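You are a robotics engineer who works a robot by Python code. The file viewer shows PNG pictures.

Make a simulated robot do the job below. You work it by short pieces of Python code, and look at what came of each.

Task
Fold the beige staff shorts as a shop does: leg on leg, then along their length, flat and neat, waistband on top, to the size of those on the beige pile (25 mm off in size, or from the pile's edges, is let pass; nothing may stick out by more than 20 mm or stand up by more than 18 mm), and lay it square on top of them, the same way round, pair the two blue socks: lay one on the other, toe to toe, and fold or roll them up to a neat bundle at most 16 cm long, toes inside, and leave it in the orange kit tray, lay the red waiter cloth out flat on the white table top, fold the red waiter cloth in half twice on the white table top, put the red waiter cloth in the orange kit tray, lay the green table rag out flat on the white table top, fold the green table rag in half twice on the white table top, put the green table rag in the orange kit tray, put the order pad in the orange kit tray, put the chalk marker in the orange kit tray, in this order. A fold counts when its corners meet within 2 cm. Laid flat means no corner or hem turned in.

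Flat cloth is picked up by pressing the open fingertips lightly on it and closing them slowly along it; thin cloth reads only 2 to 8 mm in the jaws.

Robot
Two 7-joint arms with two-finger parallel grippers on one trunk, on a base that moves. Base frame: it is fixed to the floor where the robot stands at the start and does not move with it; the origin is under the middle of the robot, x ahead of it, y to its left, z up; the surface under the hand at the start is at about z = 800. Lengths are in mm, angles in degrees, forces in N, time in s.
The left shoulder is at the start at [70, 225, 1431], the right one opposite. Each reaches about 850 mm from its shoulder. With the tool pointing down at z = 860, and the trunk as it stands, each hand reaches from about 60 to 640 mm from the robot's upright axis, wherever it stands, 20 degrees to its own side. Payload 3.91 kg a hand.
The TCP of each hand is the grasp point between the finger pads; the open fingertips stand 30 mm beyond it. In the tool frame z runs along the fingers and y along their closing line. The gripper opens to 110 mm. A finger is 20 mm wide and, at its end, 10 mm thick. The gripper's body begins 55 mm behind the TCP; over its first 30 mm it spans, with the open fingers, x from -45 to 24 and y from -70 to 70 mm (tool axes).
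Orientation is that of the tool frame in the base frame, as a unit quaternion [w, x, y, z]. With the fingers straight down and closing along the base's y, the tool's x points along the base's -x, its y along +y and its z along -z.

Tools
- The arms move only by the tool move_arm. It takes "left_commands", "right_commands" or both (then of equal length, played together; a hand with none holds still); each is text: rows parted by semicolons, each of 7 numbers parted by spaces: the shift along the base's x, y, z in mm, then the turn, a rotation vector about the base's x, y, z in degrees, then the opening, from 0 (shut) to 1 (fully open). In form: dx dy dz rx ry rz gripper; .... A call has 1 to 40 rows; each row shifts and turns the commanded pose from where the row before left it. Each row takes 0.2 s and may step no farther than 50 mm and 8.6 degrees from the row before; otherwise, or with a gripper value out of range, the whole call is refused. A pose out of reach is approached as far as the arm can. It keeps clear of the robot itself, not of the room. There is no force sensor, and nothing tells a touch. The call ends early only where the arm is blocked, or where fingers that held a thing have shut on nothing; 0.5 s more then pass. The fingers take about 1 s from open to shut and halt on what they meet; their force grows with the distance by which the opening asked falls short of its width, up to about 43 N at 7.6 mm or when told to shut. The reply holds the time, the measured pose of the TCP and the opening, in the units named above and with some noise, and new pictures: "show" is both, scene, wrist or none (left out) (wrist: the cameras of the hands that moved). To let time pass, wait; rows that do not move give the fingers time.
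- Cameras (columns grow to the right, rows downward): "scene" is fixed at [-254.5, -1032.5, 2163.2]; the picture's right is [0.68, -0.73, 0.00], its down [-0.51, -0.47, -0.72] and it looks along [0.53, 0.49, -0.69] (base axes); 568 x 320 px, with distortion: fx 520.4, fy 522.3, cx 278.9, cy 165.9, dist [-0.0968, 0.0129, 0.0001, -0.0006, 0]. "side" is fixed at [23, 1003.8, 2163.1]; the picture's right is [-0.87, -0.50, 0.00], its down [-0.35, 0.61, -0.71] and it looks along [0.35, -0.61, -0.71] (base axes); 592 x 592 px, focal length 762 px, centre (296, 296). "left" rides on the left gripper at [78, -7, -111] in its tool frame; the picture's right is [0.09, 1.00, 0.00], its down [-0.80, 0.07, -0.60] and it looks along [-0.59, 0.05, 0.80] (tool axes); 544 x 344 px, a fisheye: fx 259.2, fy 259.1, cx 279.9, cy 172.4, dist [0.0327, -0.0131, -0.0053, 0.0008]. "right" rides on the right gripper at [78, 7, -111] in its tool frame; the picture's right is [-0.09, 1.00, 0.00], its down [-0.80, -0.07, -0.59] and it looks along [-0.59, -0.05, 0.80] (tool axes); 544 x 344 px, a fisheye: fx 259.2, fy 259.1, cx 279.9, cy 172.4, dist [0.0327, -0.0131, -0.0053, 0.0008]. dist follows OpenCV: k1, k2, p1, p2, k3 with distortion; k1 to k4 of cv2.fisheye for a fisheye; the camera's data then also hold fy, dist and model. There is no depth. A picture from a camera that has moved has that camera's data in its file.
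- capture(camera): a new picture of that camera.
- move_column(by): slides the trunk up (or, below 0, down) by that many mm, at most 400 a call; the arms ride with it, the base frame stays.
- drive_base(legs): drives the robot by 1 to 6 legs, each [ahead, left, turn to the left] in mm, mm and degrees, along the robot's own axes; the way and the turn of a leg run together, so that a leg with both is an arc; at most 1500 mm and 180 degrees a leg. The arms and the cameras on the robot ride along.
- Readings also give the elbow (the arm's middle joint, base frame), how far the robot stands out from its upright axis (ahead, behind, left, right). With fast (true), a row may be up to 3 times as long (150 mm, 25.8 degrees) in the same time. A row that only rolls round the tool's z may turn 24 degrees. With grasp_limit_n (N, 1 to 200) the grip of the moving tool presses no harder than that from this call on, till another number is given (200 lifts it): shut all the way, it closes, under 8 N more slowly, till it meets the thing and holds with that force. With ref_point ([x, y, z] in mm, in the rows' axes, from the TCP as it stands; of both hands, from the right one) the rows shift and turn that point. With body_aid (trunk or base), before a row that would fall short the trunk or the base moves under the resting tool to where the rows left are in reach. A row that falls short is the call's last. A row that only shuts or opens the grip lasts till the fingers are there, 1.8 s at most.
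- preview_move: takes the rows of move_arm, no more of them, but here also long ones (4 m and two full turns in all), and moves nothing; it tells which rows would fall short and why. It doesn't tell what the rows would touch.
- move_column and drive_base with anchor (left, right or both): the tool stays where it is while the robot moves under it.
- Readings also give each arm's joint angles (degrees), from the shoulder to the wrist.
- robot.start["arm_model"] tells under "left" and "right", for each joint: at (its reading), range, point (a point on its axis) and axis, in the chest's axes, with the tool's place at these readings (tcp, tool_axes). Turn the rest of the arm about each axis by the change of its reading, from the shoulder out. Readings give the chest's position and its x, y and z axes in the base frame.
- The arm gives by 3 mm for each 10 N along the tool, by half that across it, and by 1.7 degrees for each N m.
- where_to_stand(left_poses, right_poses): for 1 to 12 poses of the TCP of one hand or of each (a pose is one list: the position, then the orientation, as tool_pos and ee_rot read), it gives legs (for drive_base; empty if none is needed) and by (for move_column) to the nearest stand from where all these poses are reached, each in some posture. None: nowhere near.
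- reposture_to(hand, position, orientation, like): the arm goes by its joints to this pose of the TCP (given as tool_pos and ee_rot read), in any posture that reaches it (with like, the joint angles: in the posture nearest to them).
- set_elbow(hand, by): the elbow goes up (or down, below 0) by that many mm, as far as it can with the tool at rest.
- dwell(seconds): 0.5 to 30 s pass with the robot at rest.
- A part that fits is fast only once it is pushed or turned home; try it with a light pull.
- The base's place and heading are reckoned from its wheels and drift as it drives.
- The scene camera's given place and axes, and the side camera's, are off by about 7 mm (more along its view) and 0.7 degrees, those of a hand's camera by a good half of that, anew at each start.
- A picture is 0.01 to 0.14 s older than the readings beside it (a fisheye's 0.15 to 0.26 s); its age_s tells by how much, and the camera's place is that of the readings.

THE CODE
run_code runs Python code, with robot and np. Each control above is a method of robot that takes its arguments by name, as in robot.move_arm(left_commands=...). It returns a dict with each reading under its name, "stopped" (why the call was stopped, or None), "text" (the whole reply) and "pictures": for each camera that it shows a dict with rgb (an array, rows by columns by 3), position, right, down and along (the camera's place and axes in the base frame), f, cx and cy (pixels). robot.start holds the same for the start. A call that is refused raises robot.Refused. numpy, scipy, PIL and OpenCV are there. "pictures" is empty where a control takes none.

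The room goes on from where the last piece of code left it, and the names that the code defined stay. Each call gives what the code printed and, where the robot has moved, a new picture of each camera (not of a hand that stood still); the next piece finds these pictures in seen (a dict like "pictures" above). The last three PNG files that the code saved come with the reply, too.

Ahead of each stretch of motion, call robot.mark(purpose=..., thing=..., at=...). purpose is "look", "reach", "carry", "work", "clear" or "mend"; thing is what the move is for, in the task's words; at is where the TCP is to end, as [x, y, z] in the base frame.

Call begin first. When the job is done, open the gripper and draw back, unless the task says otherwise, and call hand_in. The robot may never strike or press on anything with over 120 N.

Request:
begin()

```text
The code runs in /workdir/runs/start0.
time_s: 0.0
left_tool_pos: [482.0, 67.3, 1455.8]
left_ee_rot: [-0.001, 0.0, 1.0, 0.0]
left_grip_width: 110.0
left_joint angles: [153.4, 5.8, -131.4, 82.9, -73.5, 65.6, 152.3]
left_elbow: [216.0, 240.0, 1693.0]
right_tool_pos: [393.6, -206.3, 1447.5]
right_ee_rot: [0.0, 0.0, 1.0, 0.002]
right_grip_width: 110.0
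right_joint angles: [-13.3, 146.3, 46.8, 109.9, -83.9, 57.2, 144.7]
right_elbow: [143.0, -379.0, 1678.0]
trunk travel left (down, up): [-926.0, 14.0]
robot x, y, heading: [0.5, -1.0, -0.2]
stands out: [530.0, 260.0, 310.0, 460.0]
chest position: [5.0, -1.1, 1430.6]
chest axes: [[1.0, 0.0, -0.0035], [0.0, 1.0, 0.0008], [0.0035, -0.0008, 1.0]]
at 0 s; pictures: scene, right, left, side
```

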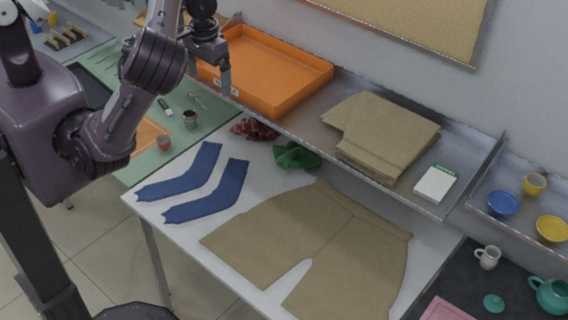

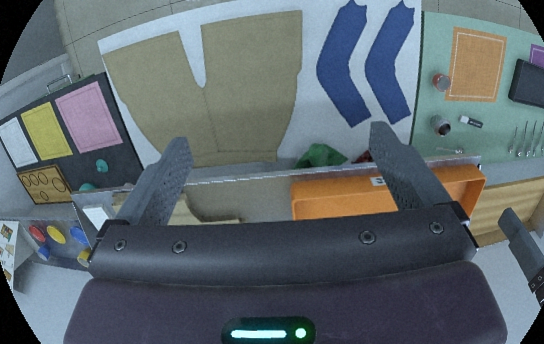

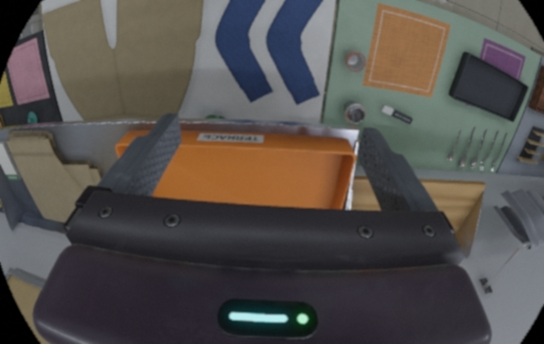

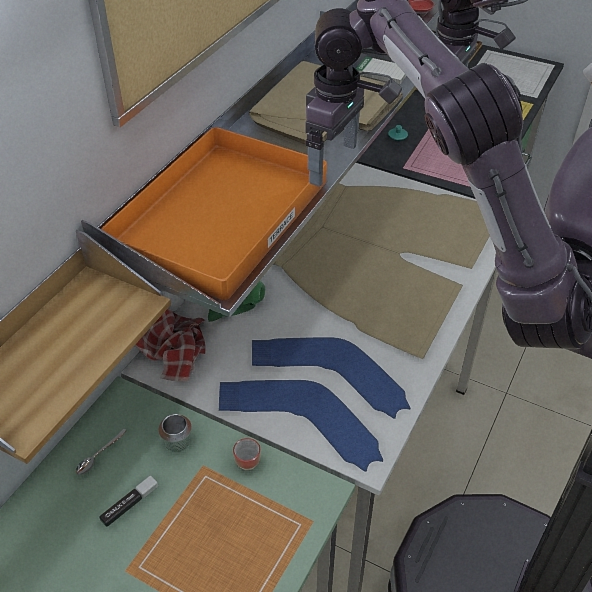

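```python
import numpy as np, cv2, json
from PIL import Image
st=robot.start
print(st.keys())
for k,v in st['pictures'].items():
    print(k,{a:(b if a!='rgb' else b.shape) for a,b in v.items()})
print(json.dumps(st['arm_model'],default=str))
def up(p,s=3,name='a.png',crop=None):
    im=p['rgb'] if isinstance(p,dict) else p
    if crop: im=im[crop[1]:crop[3],crop[0]:crop[2]]
    im=cv2.resize(im,None,fx=s,fy=s,interpolation=cv2.INTER_CUBIC)
    Image.fromarray(im).save(name)
up(st['pictures']['scene'],3,'scene.png')
up(st['pictures']['side'],2.5,'side.png')
up(st['pictures']['right'],3,'right.png')
```

```text
dict_keys(['stopped', 'text', 'time_s', 'left_tool_pos', 'left_ee_rot', 'left_grip_width', 'left_joint angles', 'left_elbow', 'right_tool_pos', 'right_ee_rot', 'right_grip_width', 'right_joint angles', 'right_elbow', 'trunk travel left (down, up)', 'robot x, y, heading', 'stands out', 'chest position', 'chest axes', 'pictures', 'arm_model'])
scene {'position': array([ -254.5, -1032.5,  2163.2]), 'right': array([ 0.6781, -0.735 ,  0.    ]), 'down': array([-0.5106, -0.471 , -0.7193]), 'along': array([ 0.5287,  0.4877, -0.6947]), 'f': 520.4, 'cx': 278.9, 'cy': 165.9, 'fy': 522.3, 'dist': array([-0.0968,  0.0129,  0.0001, -0.0006,  0.    ]), 'model': 'radial', 'age_s': 0.045, 'rgb': (320, 568, 3)}
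right {'position': array([ 315. , -199.9, 1559.5]), 'right': array([0.0895, 0.996 , 0.0023]), 'down': array([ 0.8013, -0.0734,  0.5939]), 'along': array([ 0.5917, -0.0513, -0.8045]), 'f': 259.2, 'cx': 279.9, 'cy': 172.4, 'fy': 259.1, 'dist': array([ 0.0327, -0.0131, -0.0053,  0.0008]), 'model': 'fisheye', 'age_s': 0.231, 'rgb': (344, 544, 3)}
left {'position': array([ 402.8,   60.6, 1567.7]), 'right': array([-8.680e-02,  9.962e-01, -4.000e-04]), 'down': array([0.8023, 0.0702, 0.5929]), 'along': array([ 0.5907,  0.0512, -0.8053]), 'f': 259.2, 'cx': 279.9, 'cy': 172.4, 'fy': 259.1, 'dist': array([ 0.0327, -0.0131, -0.0053,  0.0008]), 'model': 'fisheye', 'age_s': 0.179, 'rgb': (344, 544, 3)}
side {'position': array([  23. , 1003.8, 2163.1]), 'right': array([-0.8676, -0.4973,  0.    ]), 'down': array([-0.3515,  0.6132, -0.7074]), 'along': array([ 0.3518, -0.6137, -0.7068]), 'f': 762.5, 'cx': 296.0, 'cy': 296.0, 'age_s': 0.029, 'rgb': (592, 592, 3)}
{"left": {"at": [153.43, 5.81, -131.4, 82.85, -73.46, 65.57, 152.27], "range": [[-66.0, 170.0], [-23.0, 147.0], [-147.0, 147.0], [2.0, 144.0], [-84.0, 84.0], [-115.0, 115.0], [-172.0, 172.0]], "point": [[65.0, 156.1, 0.3], [65.0, 226.1, 0.2], [104.8, 235.3, 80.5], [210.1, 241.8, 263.1], [410.1, 38.2, 249.3], [470.7, 69.9, 218.6], [471.0, 69.8, 163.6]], "axis": [[0.0, -1.0, 0.0008], [-0.896, 0.0004, 0.4442], [-0.4419, -0.1019, -0.8913], [0.6424, 0.6575, -0.3937], [-0.3606, -0.194, -0.9123], [-0.4654, 0.8851, -0.0043], [-0.006, 0.0017, 1.0]], "slides": [false, false, false, false, false, false, false], "tcp": [471.8, 69.6, 28.6], "tool_axes": [[-1.0, -0.0002, -0.006], [-0.0001, 1.0, -0.0017], [0.006, -0.0017, -1.0]]}, "right": {"at": [-13.34, 146.29, 46.84, 109.93, -83.85, 57.18, 144.71], "range": [[-66.0, 170.0], [-23.0, 147.0], [-147.0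, 147.0], [2.0, 144.0], [-84.0, 84.0], [-115.0, 115.0], [-172.0, 172.0]], "point": [[65.0, -153.9, 0.5], [65.0, -223.9, 0.6], [82.0, -273.7, 73.5], [136.9, -378.0, 248.5], [330.4, -167.8, 250.5], [382.1, -204.2, 210.1], [382.5, -204.1, 155.1]], "axis": [[0.0, -1.0, 0.0008], [-0.9738, 0.0002, 0.2273], [0.1891, -0.5544, 0.8105], [-0.624, 0.5694, 0.5351], [0.4363, -0.3143, 0.8432], [0.5777, 0.8162, 0.0053], [0.0073, 0.0013, -1.0]], "slides": [false, false, false, false, false, false, false], "tcp": [383.5, -204.0, 20.1], "tool_axes": [[-1.0, 0.0001, -0.0073], [0.0001, 1.0, 0.0013], [0.0073, 0.0013, -1.0]]}}
at 0 s; pictures: scene.png, side.png, right.png
```

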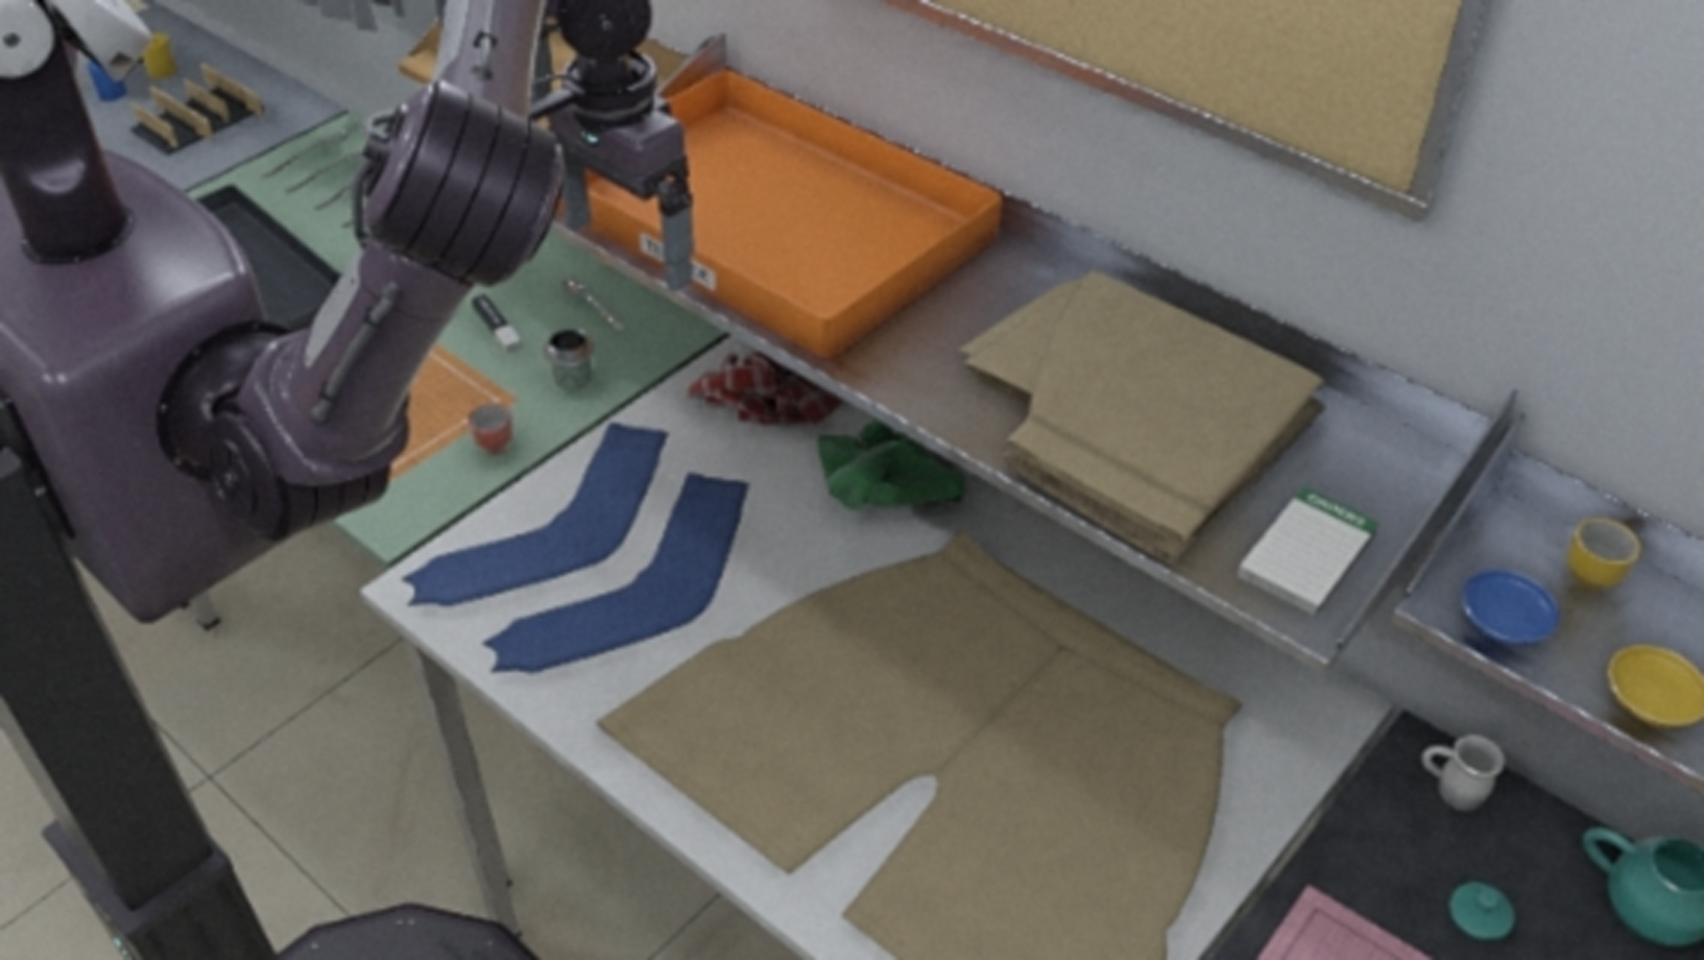

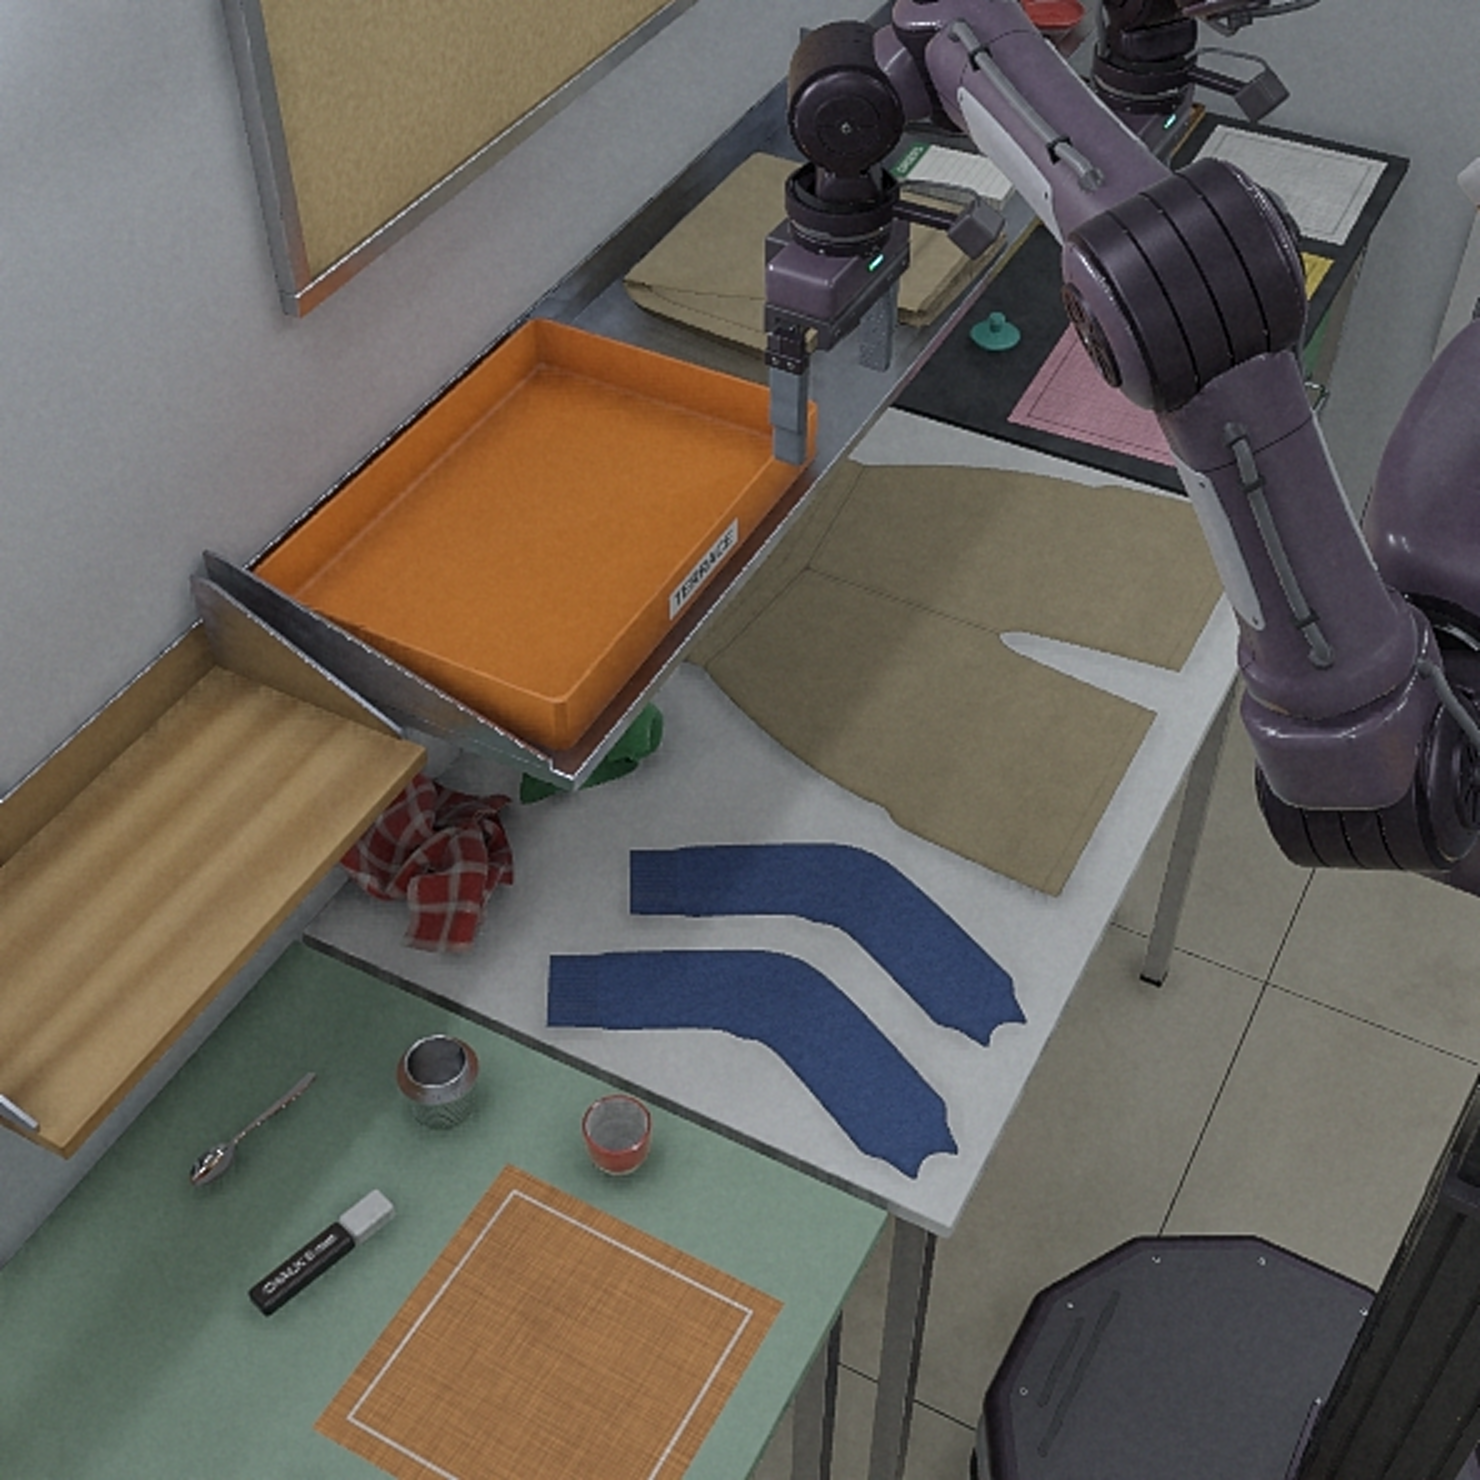

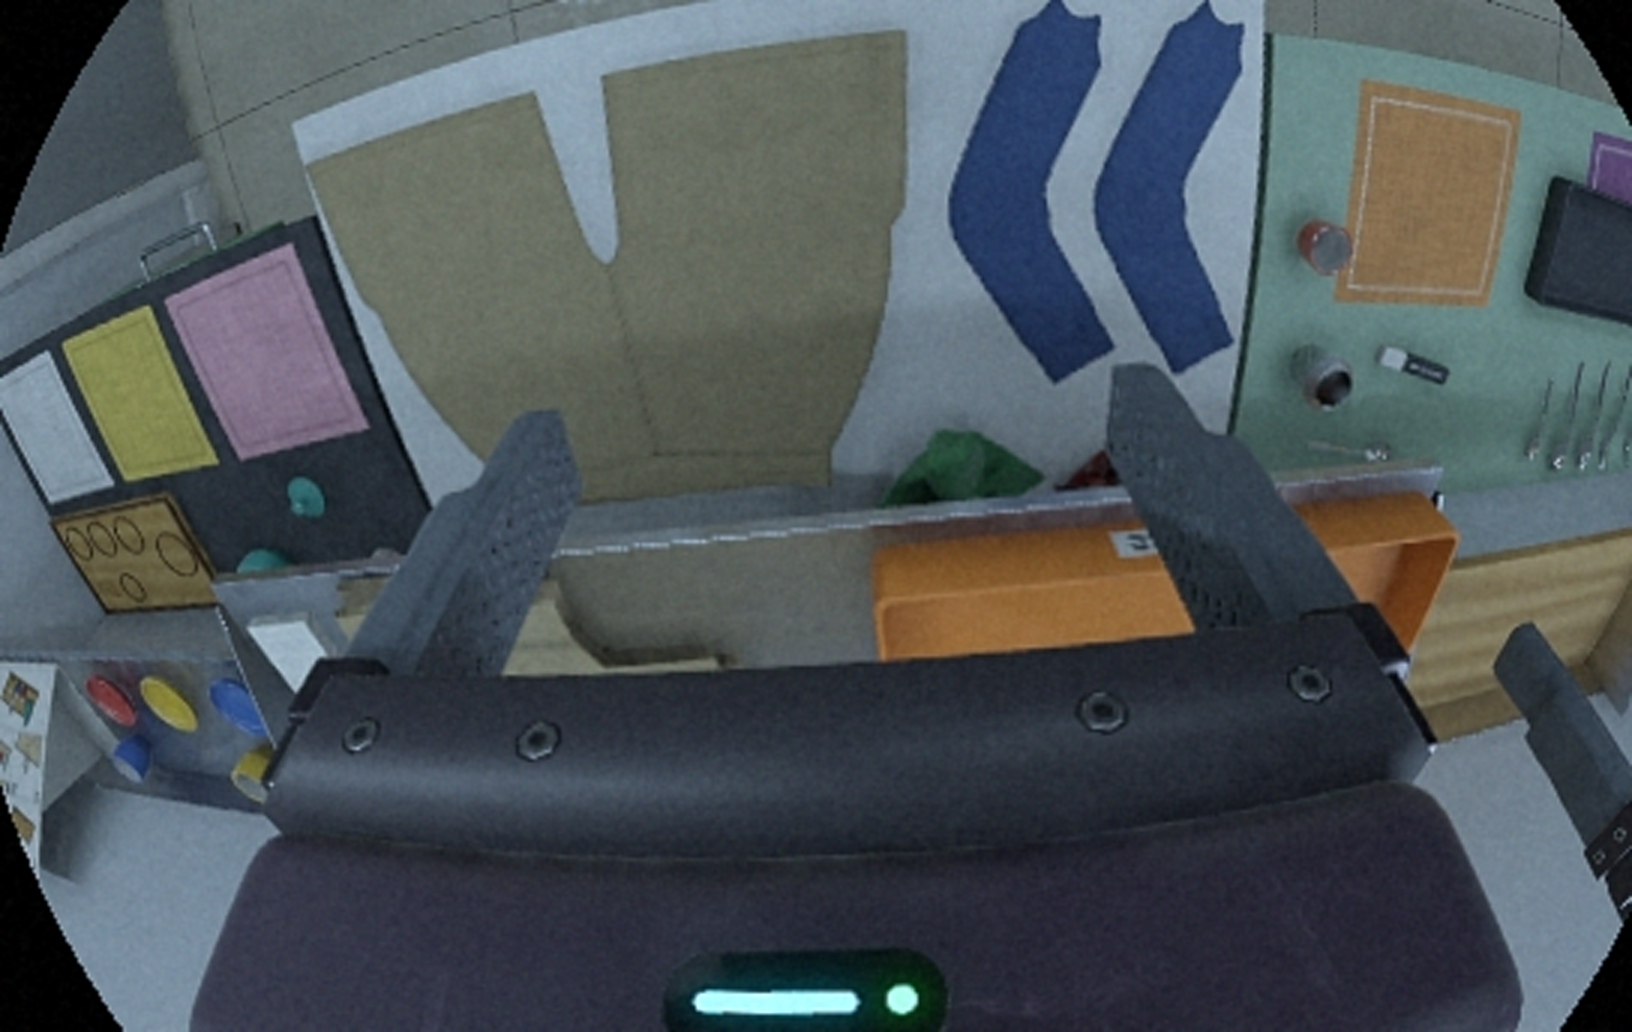

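```python
from scipy.spatial.transform import Rotation as Rot
def K_of(p): return np.array([[p['f'],0,p['cx']],[0,p.get('fy',p['f']),p['cy']],[0,0,1.]])
def R_of(p): return np.array([p['right'],p['down'],p['along']],float)
def ray(p,u,v):
    pt=np.array([[[u,v]]],float); m=p.get('model')
    if m=='fisheye':
        x=(u-p['cx'])/p['f']; y=(v-p['cy'])/p['fy']; td=np.hypot(x,y); th=td; k=p['dist']
        for _ in range(20):
            f=th*(1+k[0]*th**2+k[1]*th**4+k[2]*th**6+k[3]*th**8)-td
            df=1+3*k[0]*th**2+5*k[1]*th**4+7*k[2]*th**6+9*k[3]*th**8
            th-=f/df
        s=np.sin(th)/max(td,1e-9); d=np.array([x*s,y*s,np.cos(th)])
    else:
        q=cv2.undistortPoints(pt,K_of(p),np.array(p.get('dist',np.zeros(5)),float))[0,0]; d=np.array([q[0],q[1],1.])
    d=R_of(p).T@d
    return np.array(p['position'],float),d/np.linalg.norm(d)
def proj(p,X):
    X=np.asarray(X,float); sh=X.shape[:-1]
    c=(X.reshape(-1,3)-p['position'])@R_of(p).T
    if p.get('model')=='fisheye':
        r=np.hypot(c[:,0],c[:,1]); th=np.arctan2(r,c[:,2]); k=p['dist']
        td=th*(1+k[0]*th**2+k[1]*th**4+k[2]*th**6+k[3]*th**8); s=td/np.maximum(r,1e-9)
        x=c[:,0]*s; y=c[:,1]*s
        x[th>1.5]=1e3
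    else:
        x=c[:,0]/c[:,2]; y=c[:,1]/c[:,2]
        if 'dist' in p:
            k=p['dist']; r2=x*x+y*y; g=1+k[0]*r2+k[1]*r2**2+k[4]*r2**3
            x,y=x*g+2*k[2]*x*y+k[3]*(r2+2*x*x), y*g+k[2]*(r2+2*y*y)+2*k[3]*x*y
    return np.stack([p['f']*x+p['cx'],p.get('fy',p['f'])*y+p['cy']],-1).reshape(sh+(2,))
def onz(p,u,v,z):
    o,d=ray(p,u,v); return o+d*(z-o[2])/d[2]
def tri(*obs):
    A=np.zeros((3,3));b=np.zeros(3);rs=[]
    for p,u,v in obs:
        o,d=ray(p,u,v); M=np.eye(3)-np.outer(d,d); A+=M;b+=M@o; rs.append((o,M))
    X=np.linalg.solve(A,b)
    return X.round(1),[round(float(np.linalg.norm(M@(X-o))),1) for o,M in rs]
def ortho(p,z,xr,yr,s=1.5,grid=50,name=None,pts=None,gain=1.0):
    # top view: up = +x, left = +y
    xs=np.arange(xr[1],xr[0],-1/s); ys=np.arange(yr[1],yr[0],-1/s)
    Y,X=np.meshgrid(ys,xs); P=np.stack([X,Y,np.full_like(X,z)],-1)
    uv=proj(p,P).astype(np.float32)
    im=cv2.remap(p['rgb'],uv[...,0],uv[...,1],cv2.INTER_CUBIC)
    if gain!=1: im=np.clip(im.astype(float)*gain,0,255).astype(np.uint8)
    if grid:
        ov=im.copy()
        for x in range(int(np.ceil(xr[0]/grid))*grid,int(xr[1])+1,grid):
            r=int(round((xr[1]-x)*s)); cv2.line(ov,(0,r),(im.shape[1],r),(255,255,0),1)
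        for y in range(int(np.ceil(yr[0]/grid))*grid,int(yr[1])+1,grid):
            c=int(round((yr[1]-y)*s)); cv2.line(ov,(c,0),(c,im.shape[0]),(255,255,0),1)
        im=cv2.addWeighted(im,0.75,ov,0.25,0)
        for x in range(int(np.ceil(xr[0]/grid))*grid,int(xr[1])+1,grid):
            cv2.putText(im,str(x),(2,int((xr[1]-x)*s)-2),0,0.45,(255,255,0),1,cv2.LINE_AA)
        for y in range(int(np.ceil(yr[0]/grid))*grid,int(yr[1])+1,grid):
            cv2.putText(im,str(y),(int((yr[1]-y)*s)+2,12),0,0.45,(255,255,0),1,cv2.LINE_AA)
    if pts is not None:
        for q in pts: cv2.drawMarker(im,(int(round((yr[1]-q[1])*s)),int(round((xr[1]-q[0])*s))),(255,0,255),cv2.MARKER_CROSS,12,1)
    if name: Image.fromarray(im).save(name)
    return im
def cap(cam,n=4):
    ps=[]
    for i in range(n):
        r=robot.capture(camera=cam); ps.append(r['pictures'][cam])
    p=dict(ps[-1]); p['rgb']=np.mean([q['rgb'].astype(float) for q in ps],0).round().astype(np.uint8)
    return p
P0={c:cap(c,6) for c in ['scene','side','left','right']}
S,D,Rr,L=P0['scene'],P0['side'],P0['right'],P0['left']
def s3(u,v,s=3): return ((u+.5)/s-.5,(v+.5)/s-.5)
def T(sc=None,sd=None,rr=None):
    o=[]
    if sc:o.append((S,*s3(*sc)))
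    if sd:o.append((D,*s3(*sd,2.5)))
    if rr:o.append((Rr,*s3(*rr)))
    return tri(*o)
print('hem L out',T((597,722),(1058,896),(905,30)))
print('hem L in',T((790,873),(1156,713),(602,75)))
print('hem R in',T((845,915),(1181,671),(536,92)))
print('crotch',T((932,775),(1000,636),(607,263)))
print('sock1 cuff',T((748,484),(630,851),(1056,383)),T((688,473),(631,913),(1114,347)))
print('sock2 cuff',T((667,433),(550,956),(1178,374)),T((610,423),(548,1025),(1233,341)))
print('table corner',T((362,592),(948,1230)))
print('tray far right',T((1002,195),(533,318)))
print('tray near right',T((826,320),(815,402),(878,603)))
print('tray far left',T((727,70),(250,570)))
print('tray near left',T(None,(560,700),(1455,538)))
print('pile far r',T((1322,380),(757,153)))
print('pile far l',T((1092,272),(625,280)))
print('shelf near left',T(None,(575,778),(1440,466)))
print('shelf near right',T((1327,662),None,(216,577)))
print('pad',T((1305,489),(893,175)),T((1378,519),(915,143)))
ortho(S,800,(150,1000),(-800,450),1.2,name='a.png');ortho(D,800,(150,1000),(-800,650),1.2,name='b.png');ortho(Rr,800,(150,1000),(-800,650),1.2,name='c.png')
```

```text
hem L out (array([ 334.3, -136.9,  819.5]), [3.6, 4.8, 7.1])
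hem L in (array([ 342.9, -416.6,  814.7]), [1.7, 6.8, 8.0])
hem R in (array([ 344.8, -487.5,  813.7]), [1.9, 4.5, 6.0])
crotch (array([ 529.4, -446. ,  815.1]), [3.6, 7.1, 9.5])
sock1 cuff (array([710.3,   9.3, 812.9]), [6.3, 3.4, 8.7]) (array([668.8,  74.2, 815.9]), [8.6, 3.5, 10.4])
sock2 cuff (array([705.5, 153.3, 813.8]), [6.8, 2.7, 8.7]) (array([665. , 218. , 815.9]), [9.0, 2.6, 10.0])
table corner (array([277.6, 225.7, 808.6]), [0.5, 0.5])
tray far right (array([ 922.6, -186.4, 1225.3]), [4.0, 4.0])
tray near right (array([ 635.1, -199.5, 1222.2]), [5.5, 4.3, 8.2])
tray far left (array([ 904.2,  220.2, 1233.1]), [3.2, 3.2])
tray near left (array([ 626.9,  209.9, 1215. ]), [1.2, 1.2])
pile far r (array([ 918.8, -590.8, 1199. ]), [1.9, 1.9])
pile far l (array([ 910.3, -319.8, 1196.4]), [3.1, 3.1])
shelf near left (array([ 605.6,  226.8, 1158.8]), [2.8, 2.8])
shelf near right (array([ 627.2, -768.2, 1166.7]), [7.8, 7.8])
pad (array([ 790.6, -650.7, 1180.9]), [2.4, 2.4]) (array([ 799.8, -720.9, 1182.6]), [2.4, 2.4])
at 0 s; pictures: a.png, b.png, c.png
```

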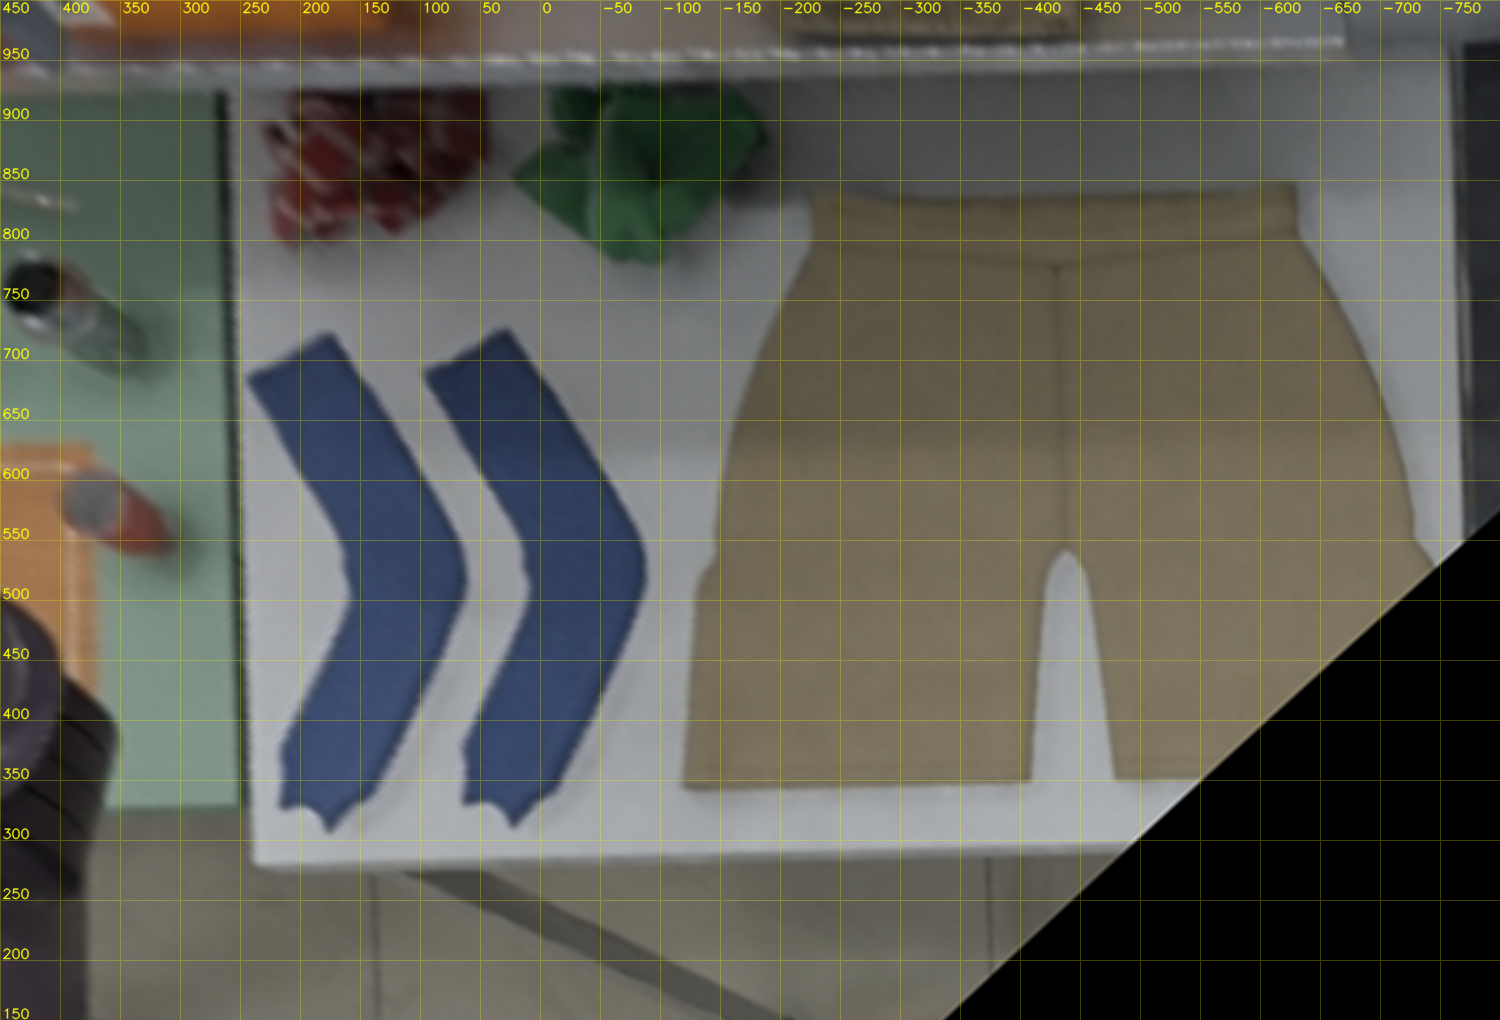

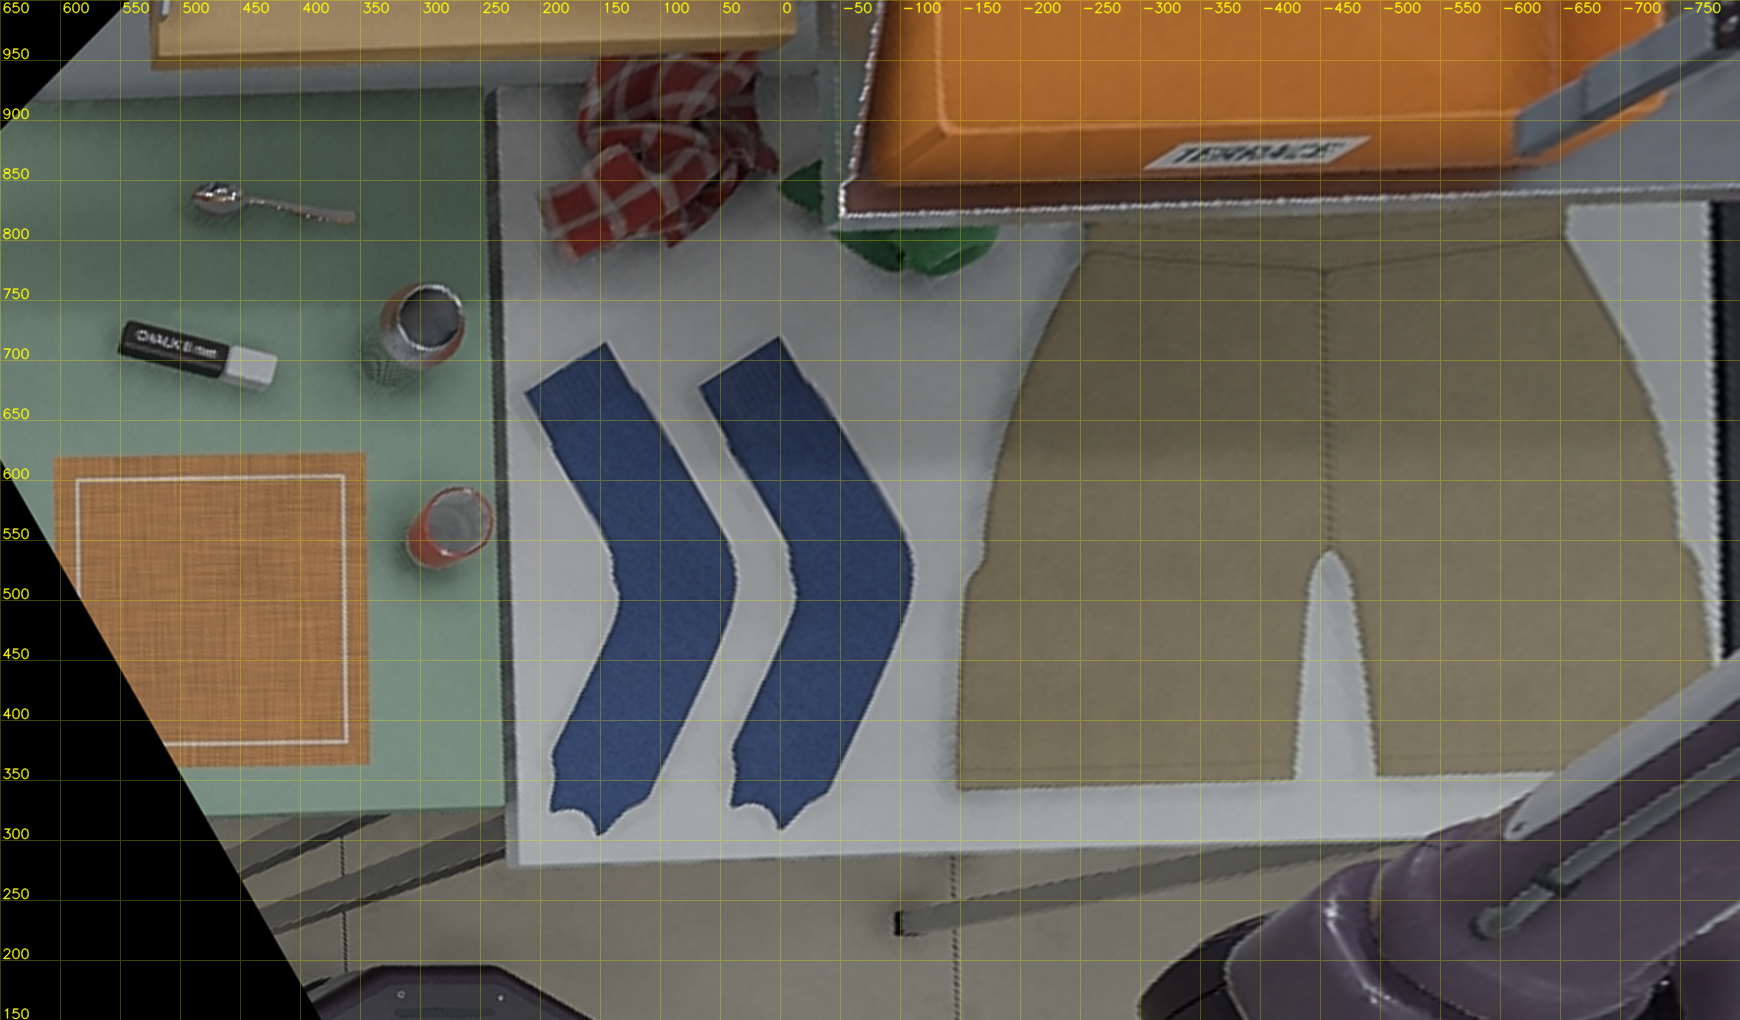

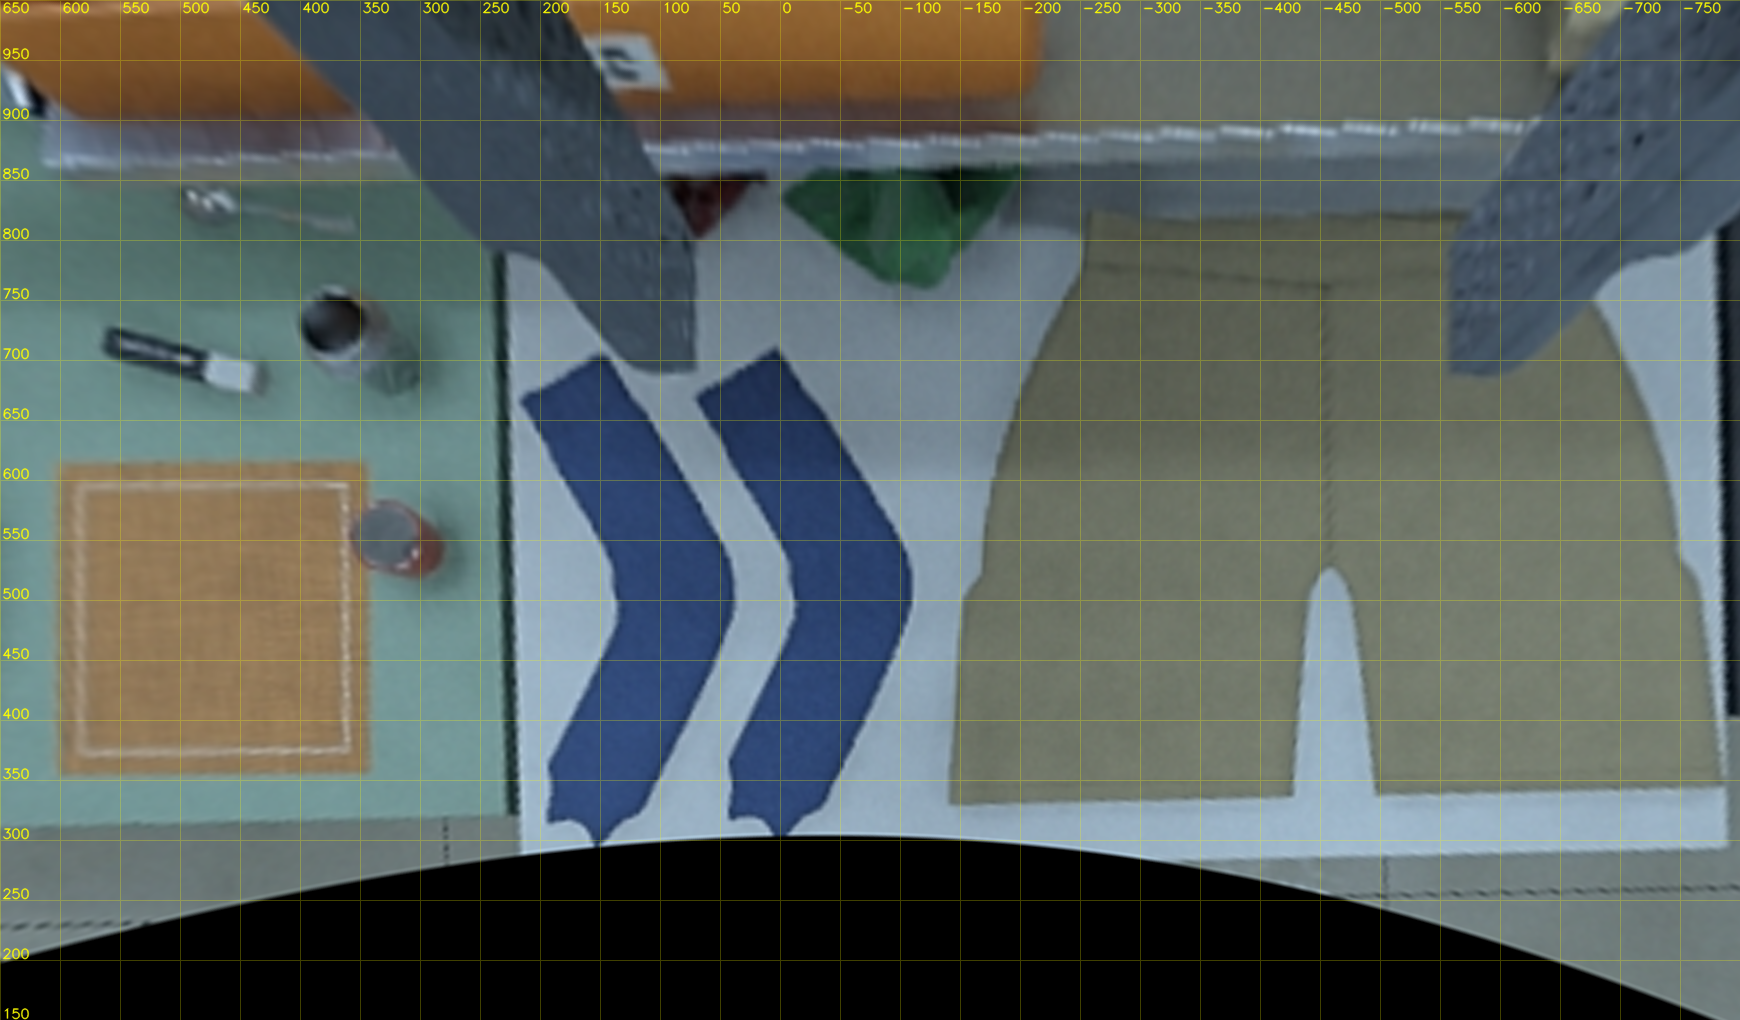

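```python
up(S,7,'a.png',crop=(305,75,475,215))
up(D,7,'b.png',crop=(235,40,425,170))
up(L,6,'c.png',crop=(0,100,200,260))
```

```text
at 0 s; pictures: a.png, b.png, c.png
```

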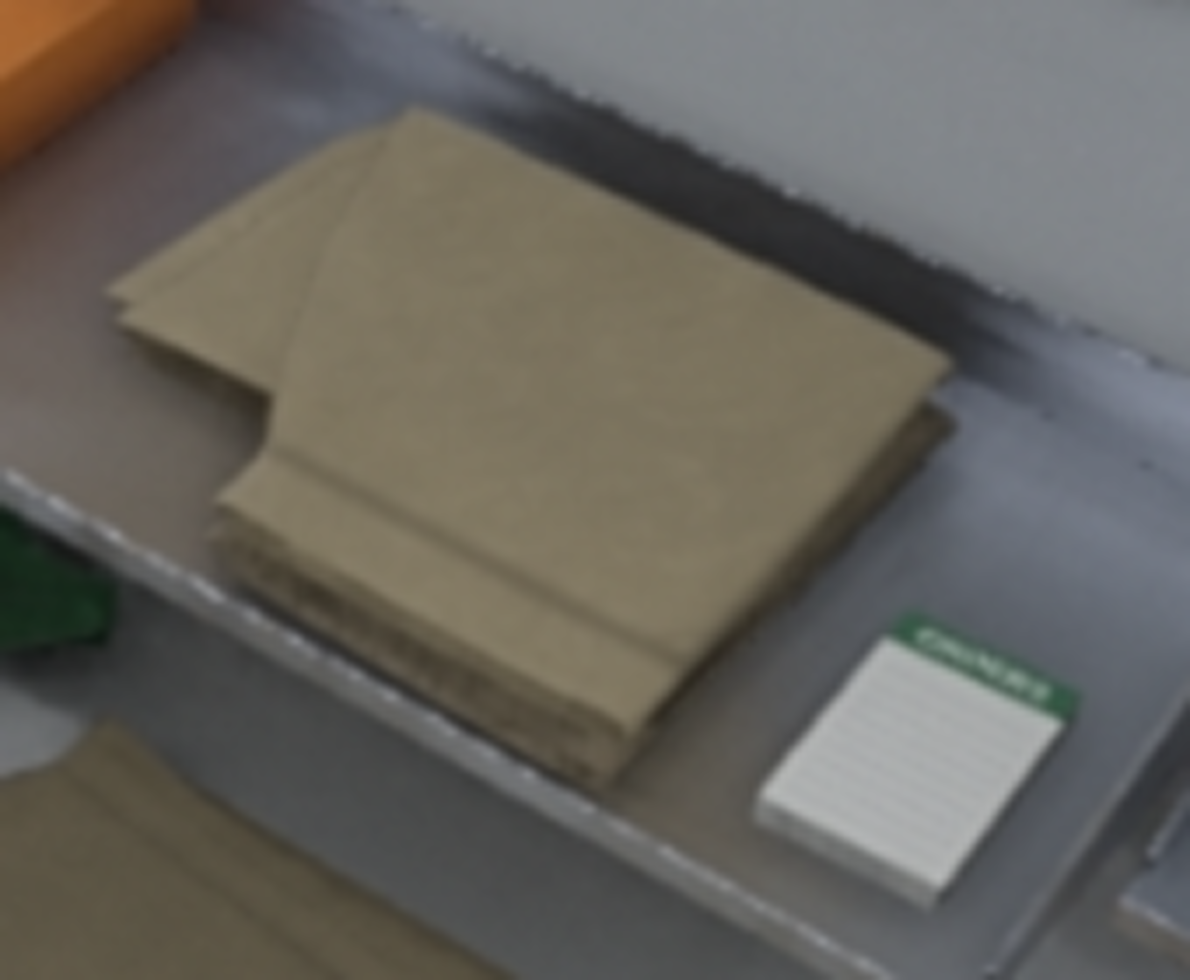

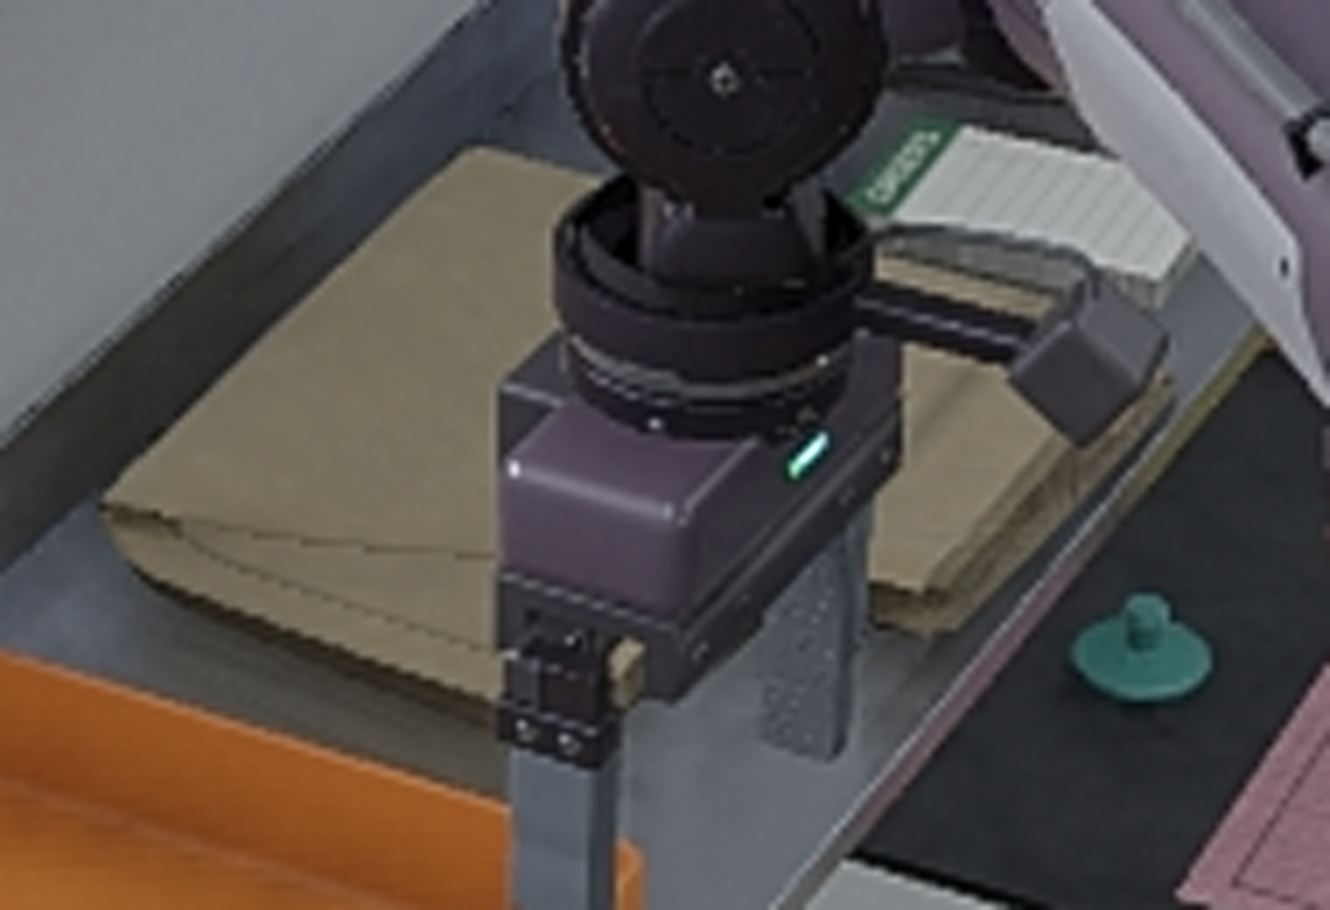

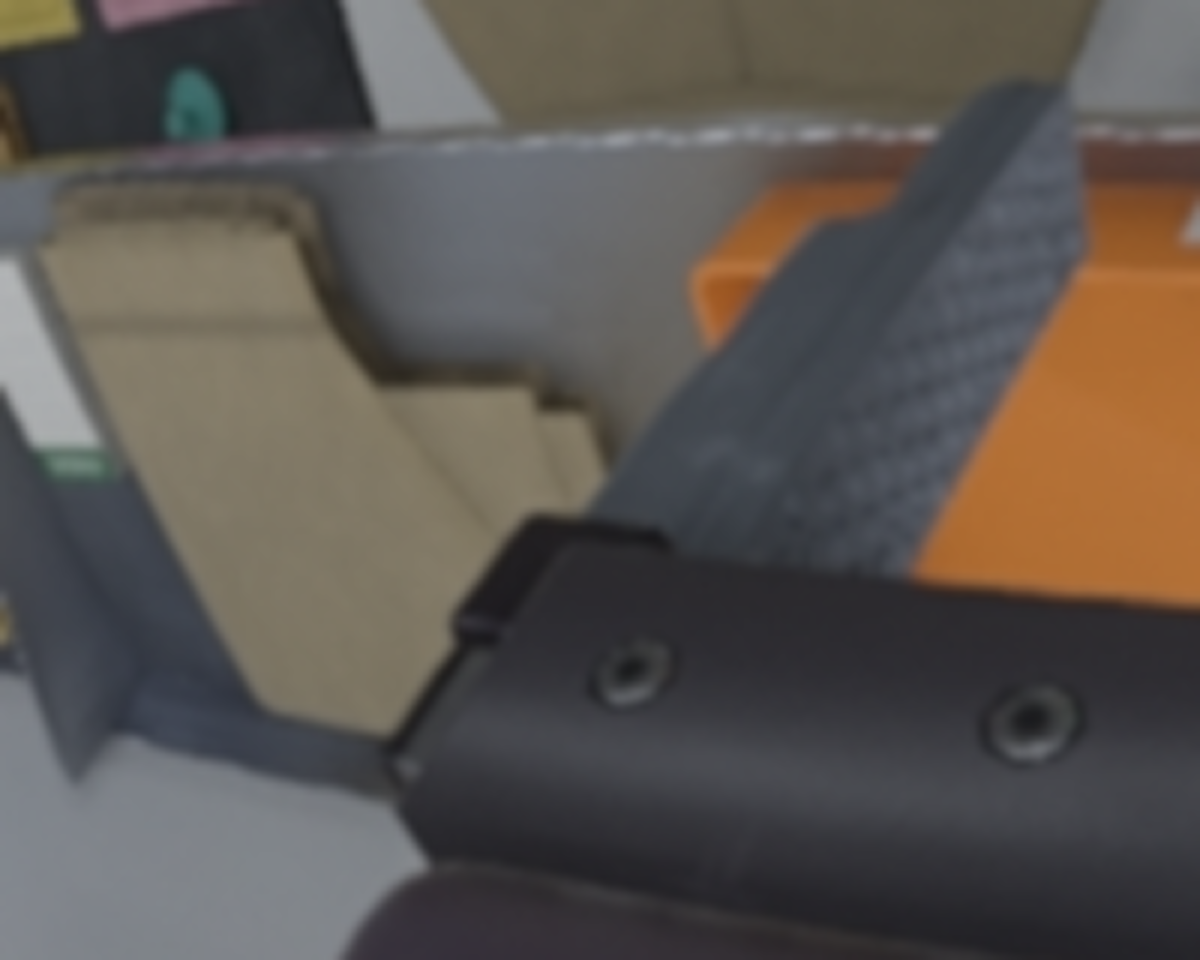

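```python
ortho(S,1195,(550,1000),(-800,-150),2,name='a.png');ortho(D,1195,(550,1000),(-800,-150),2,name='b.png');ortho(L,1195,(550,1000),(-800,-150),2,name='c.png')
```

```text
at 0 s; pictures: a.png, b.png, c.png
```

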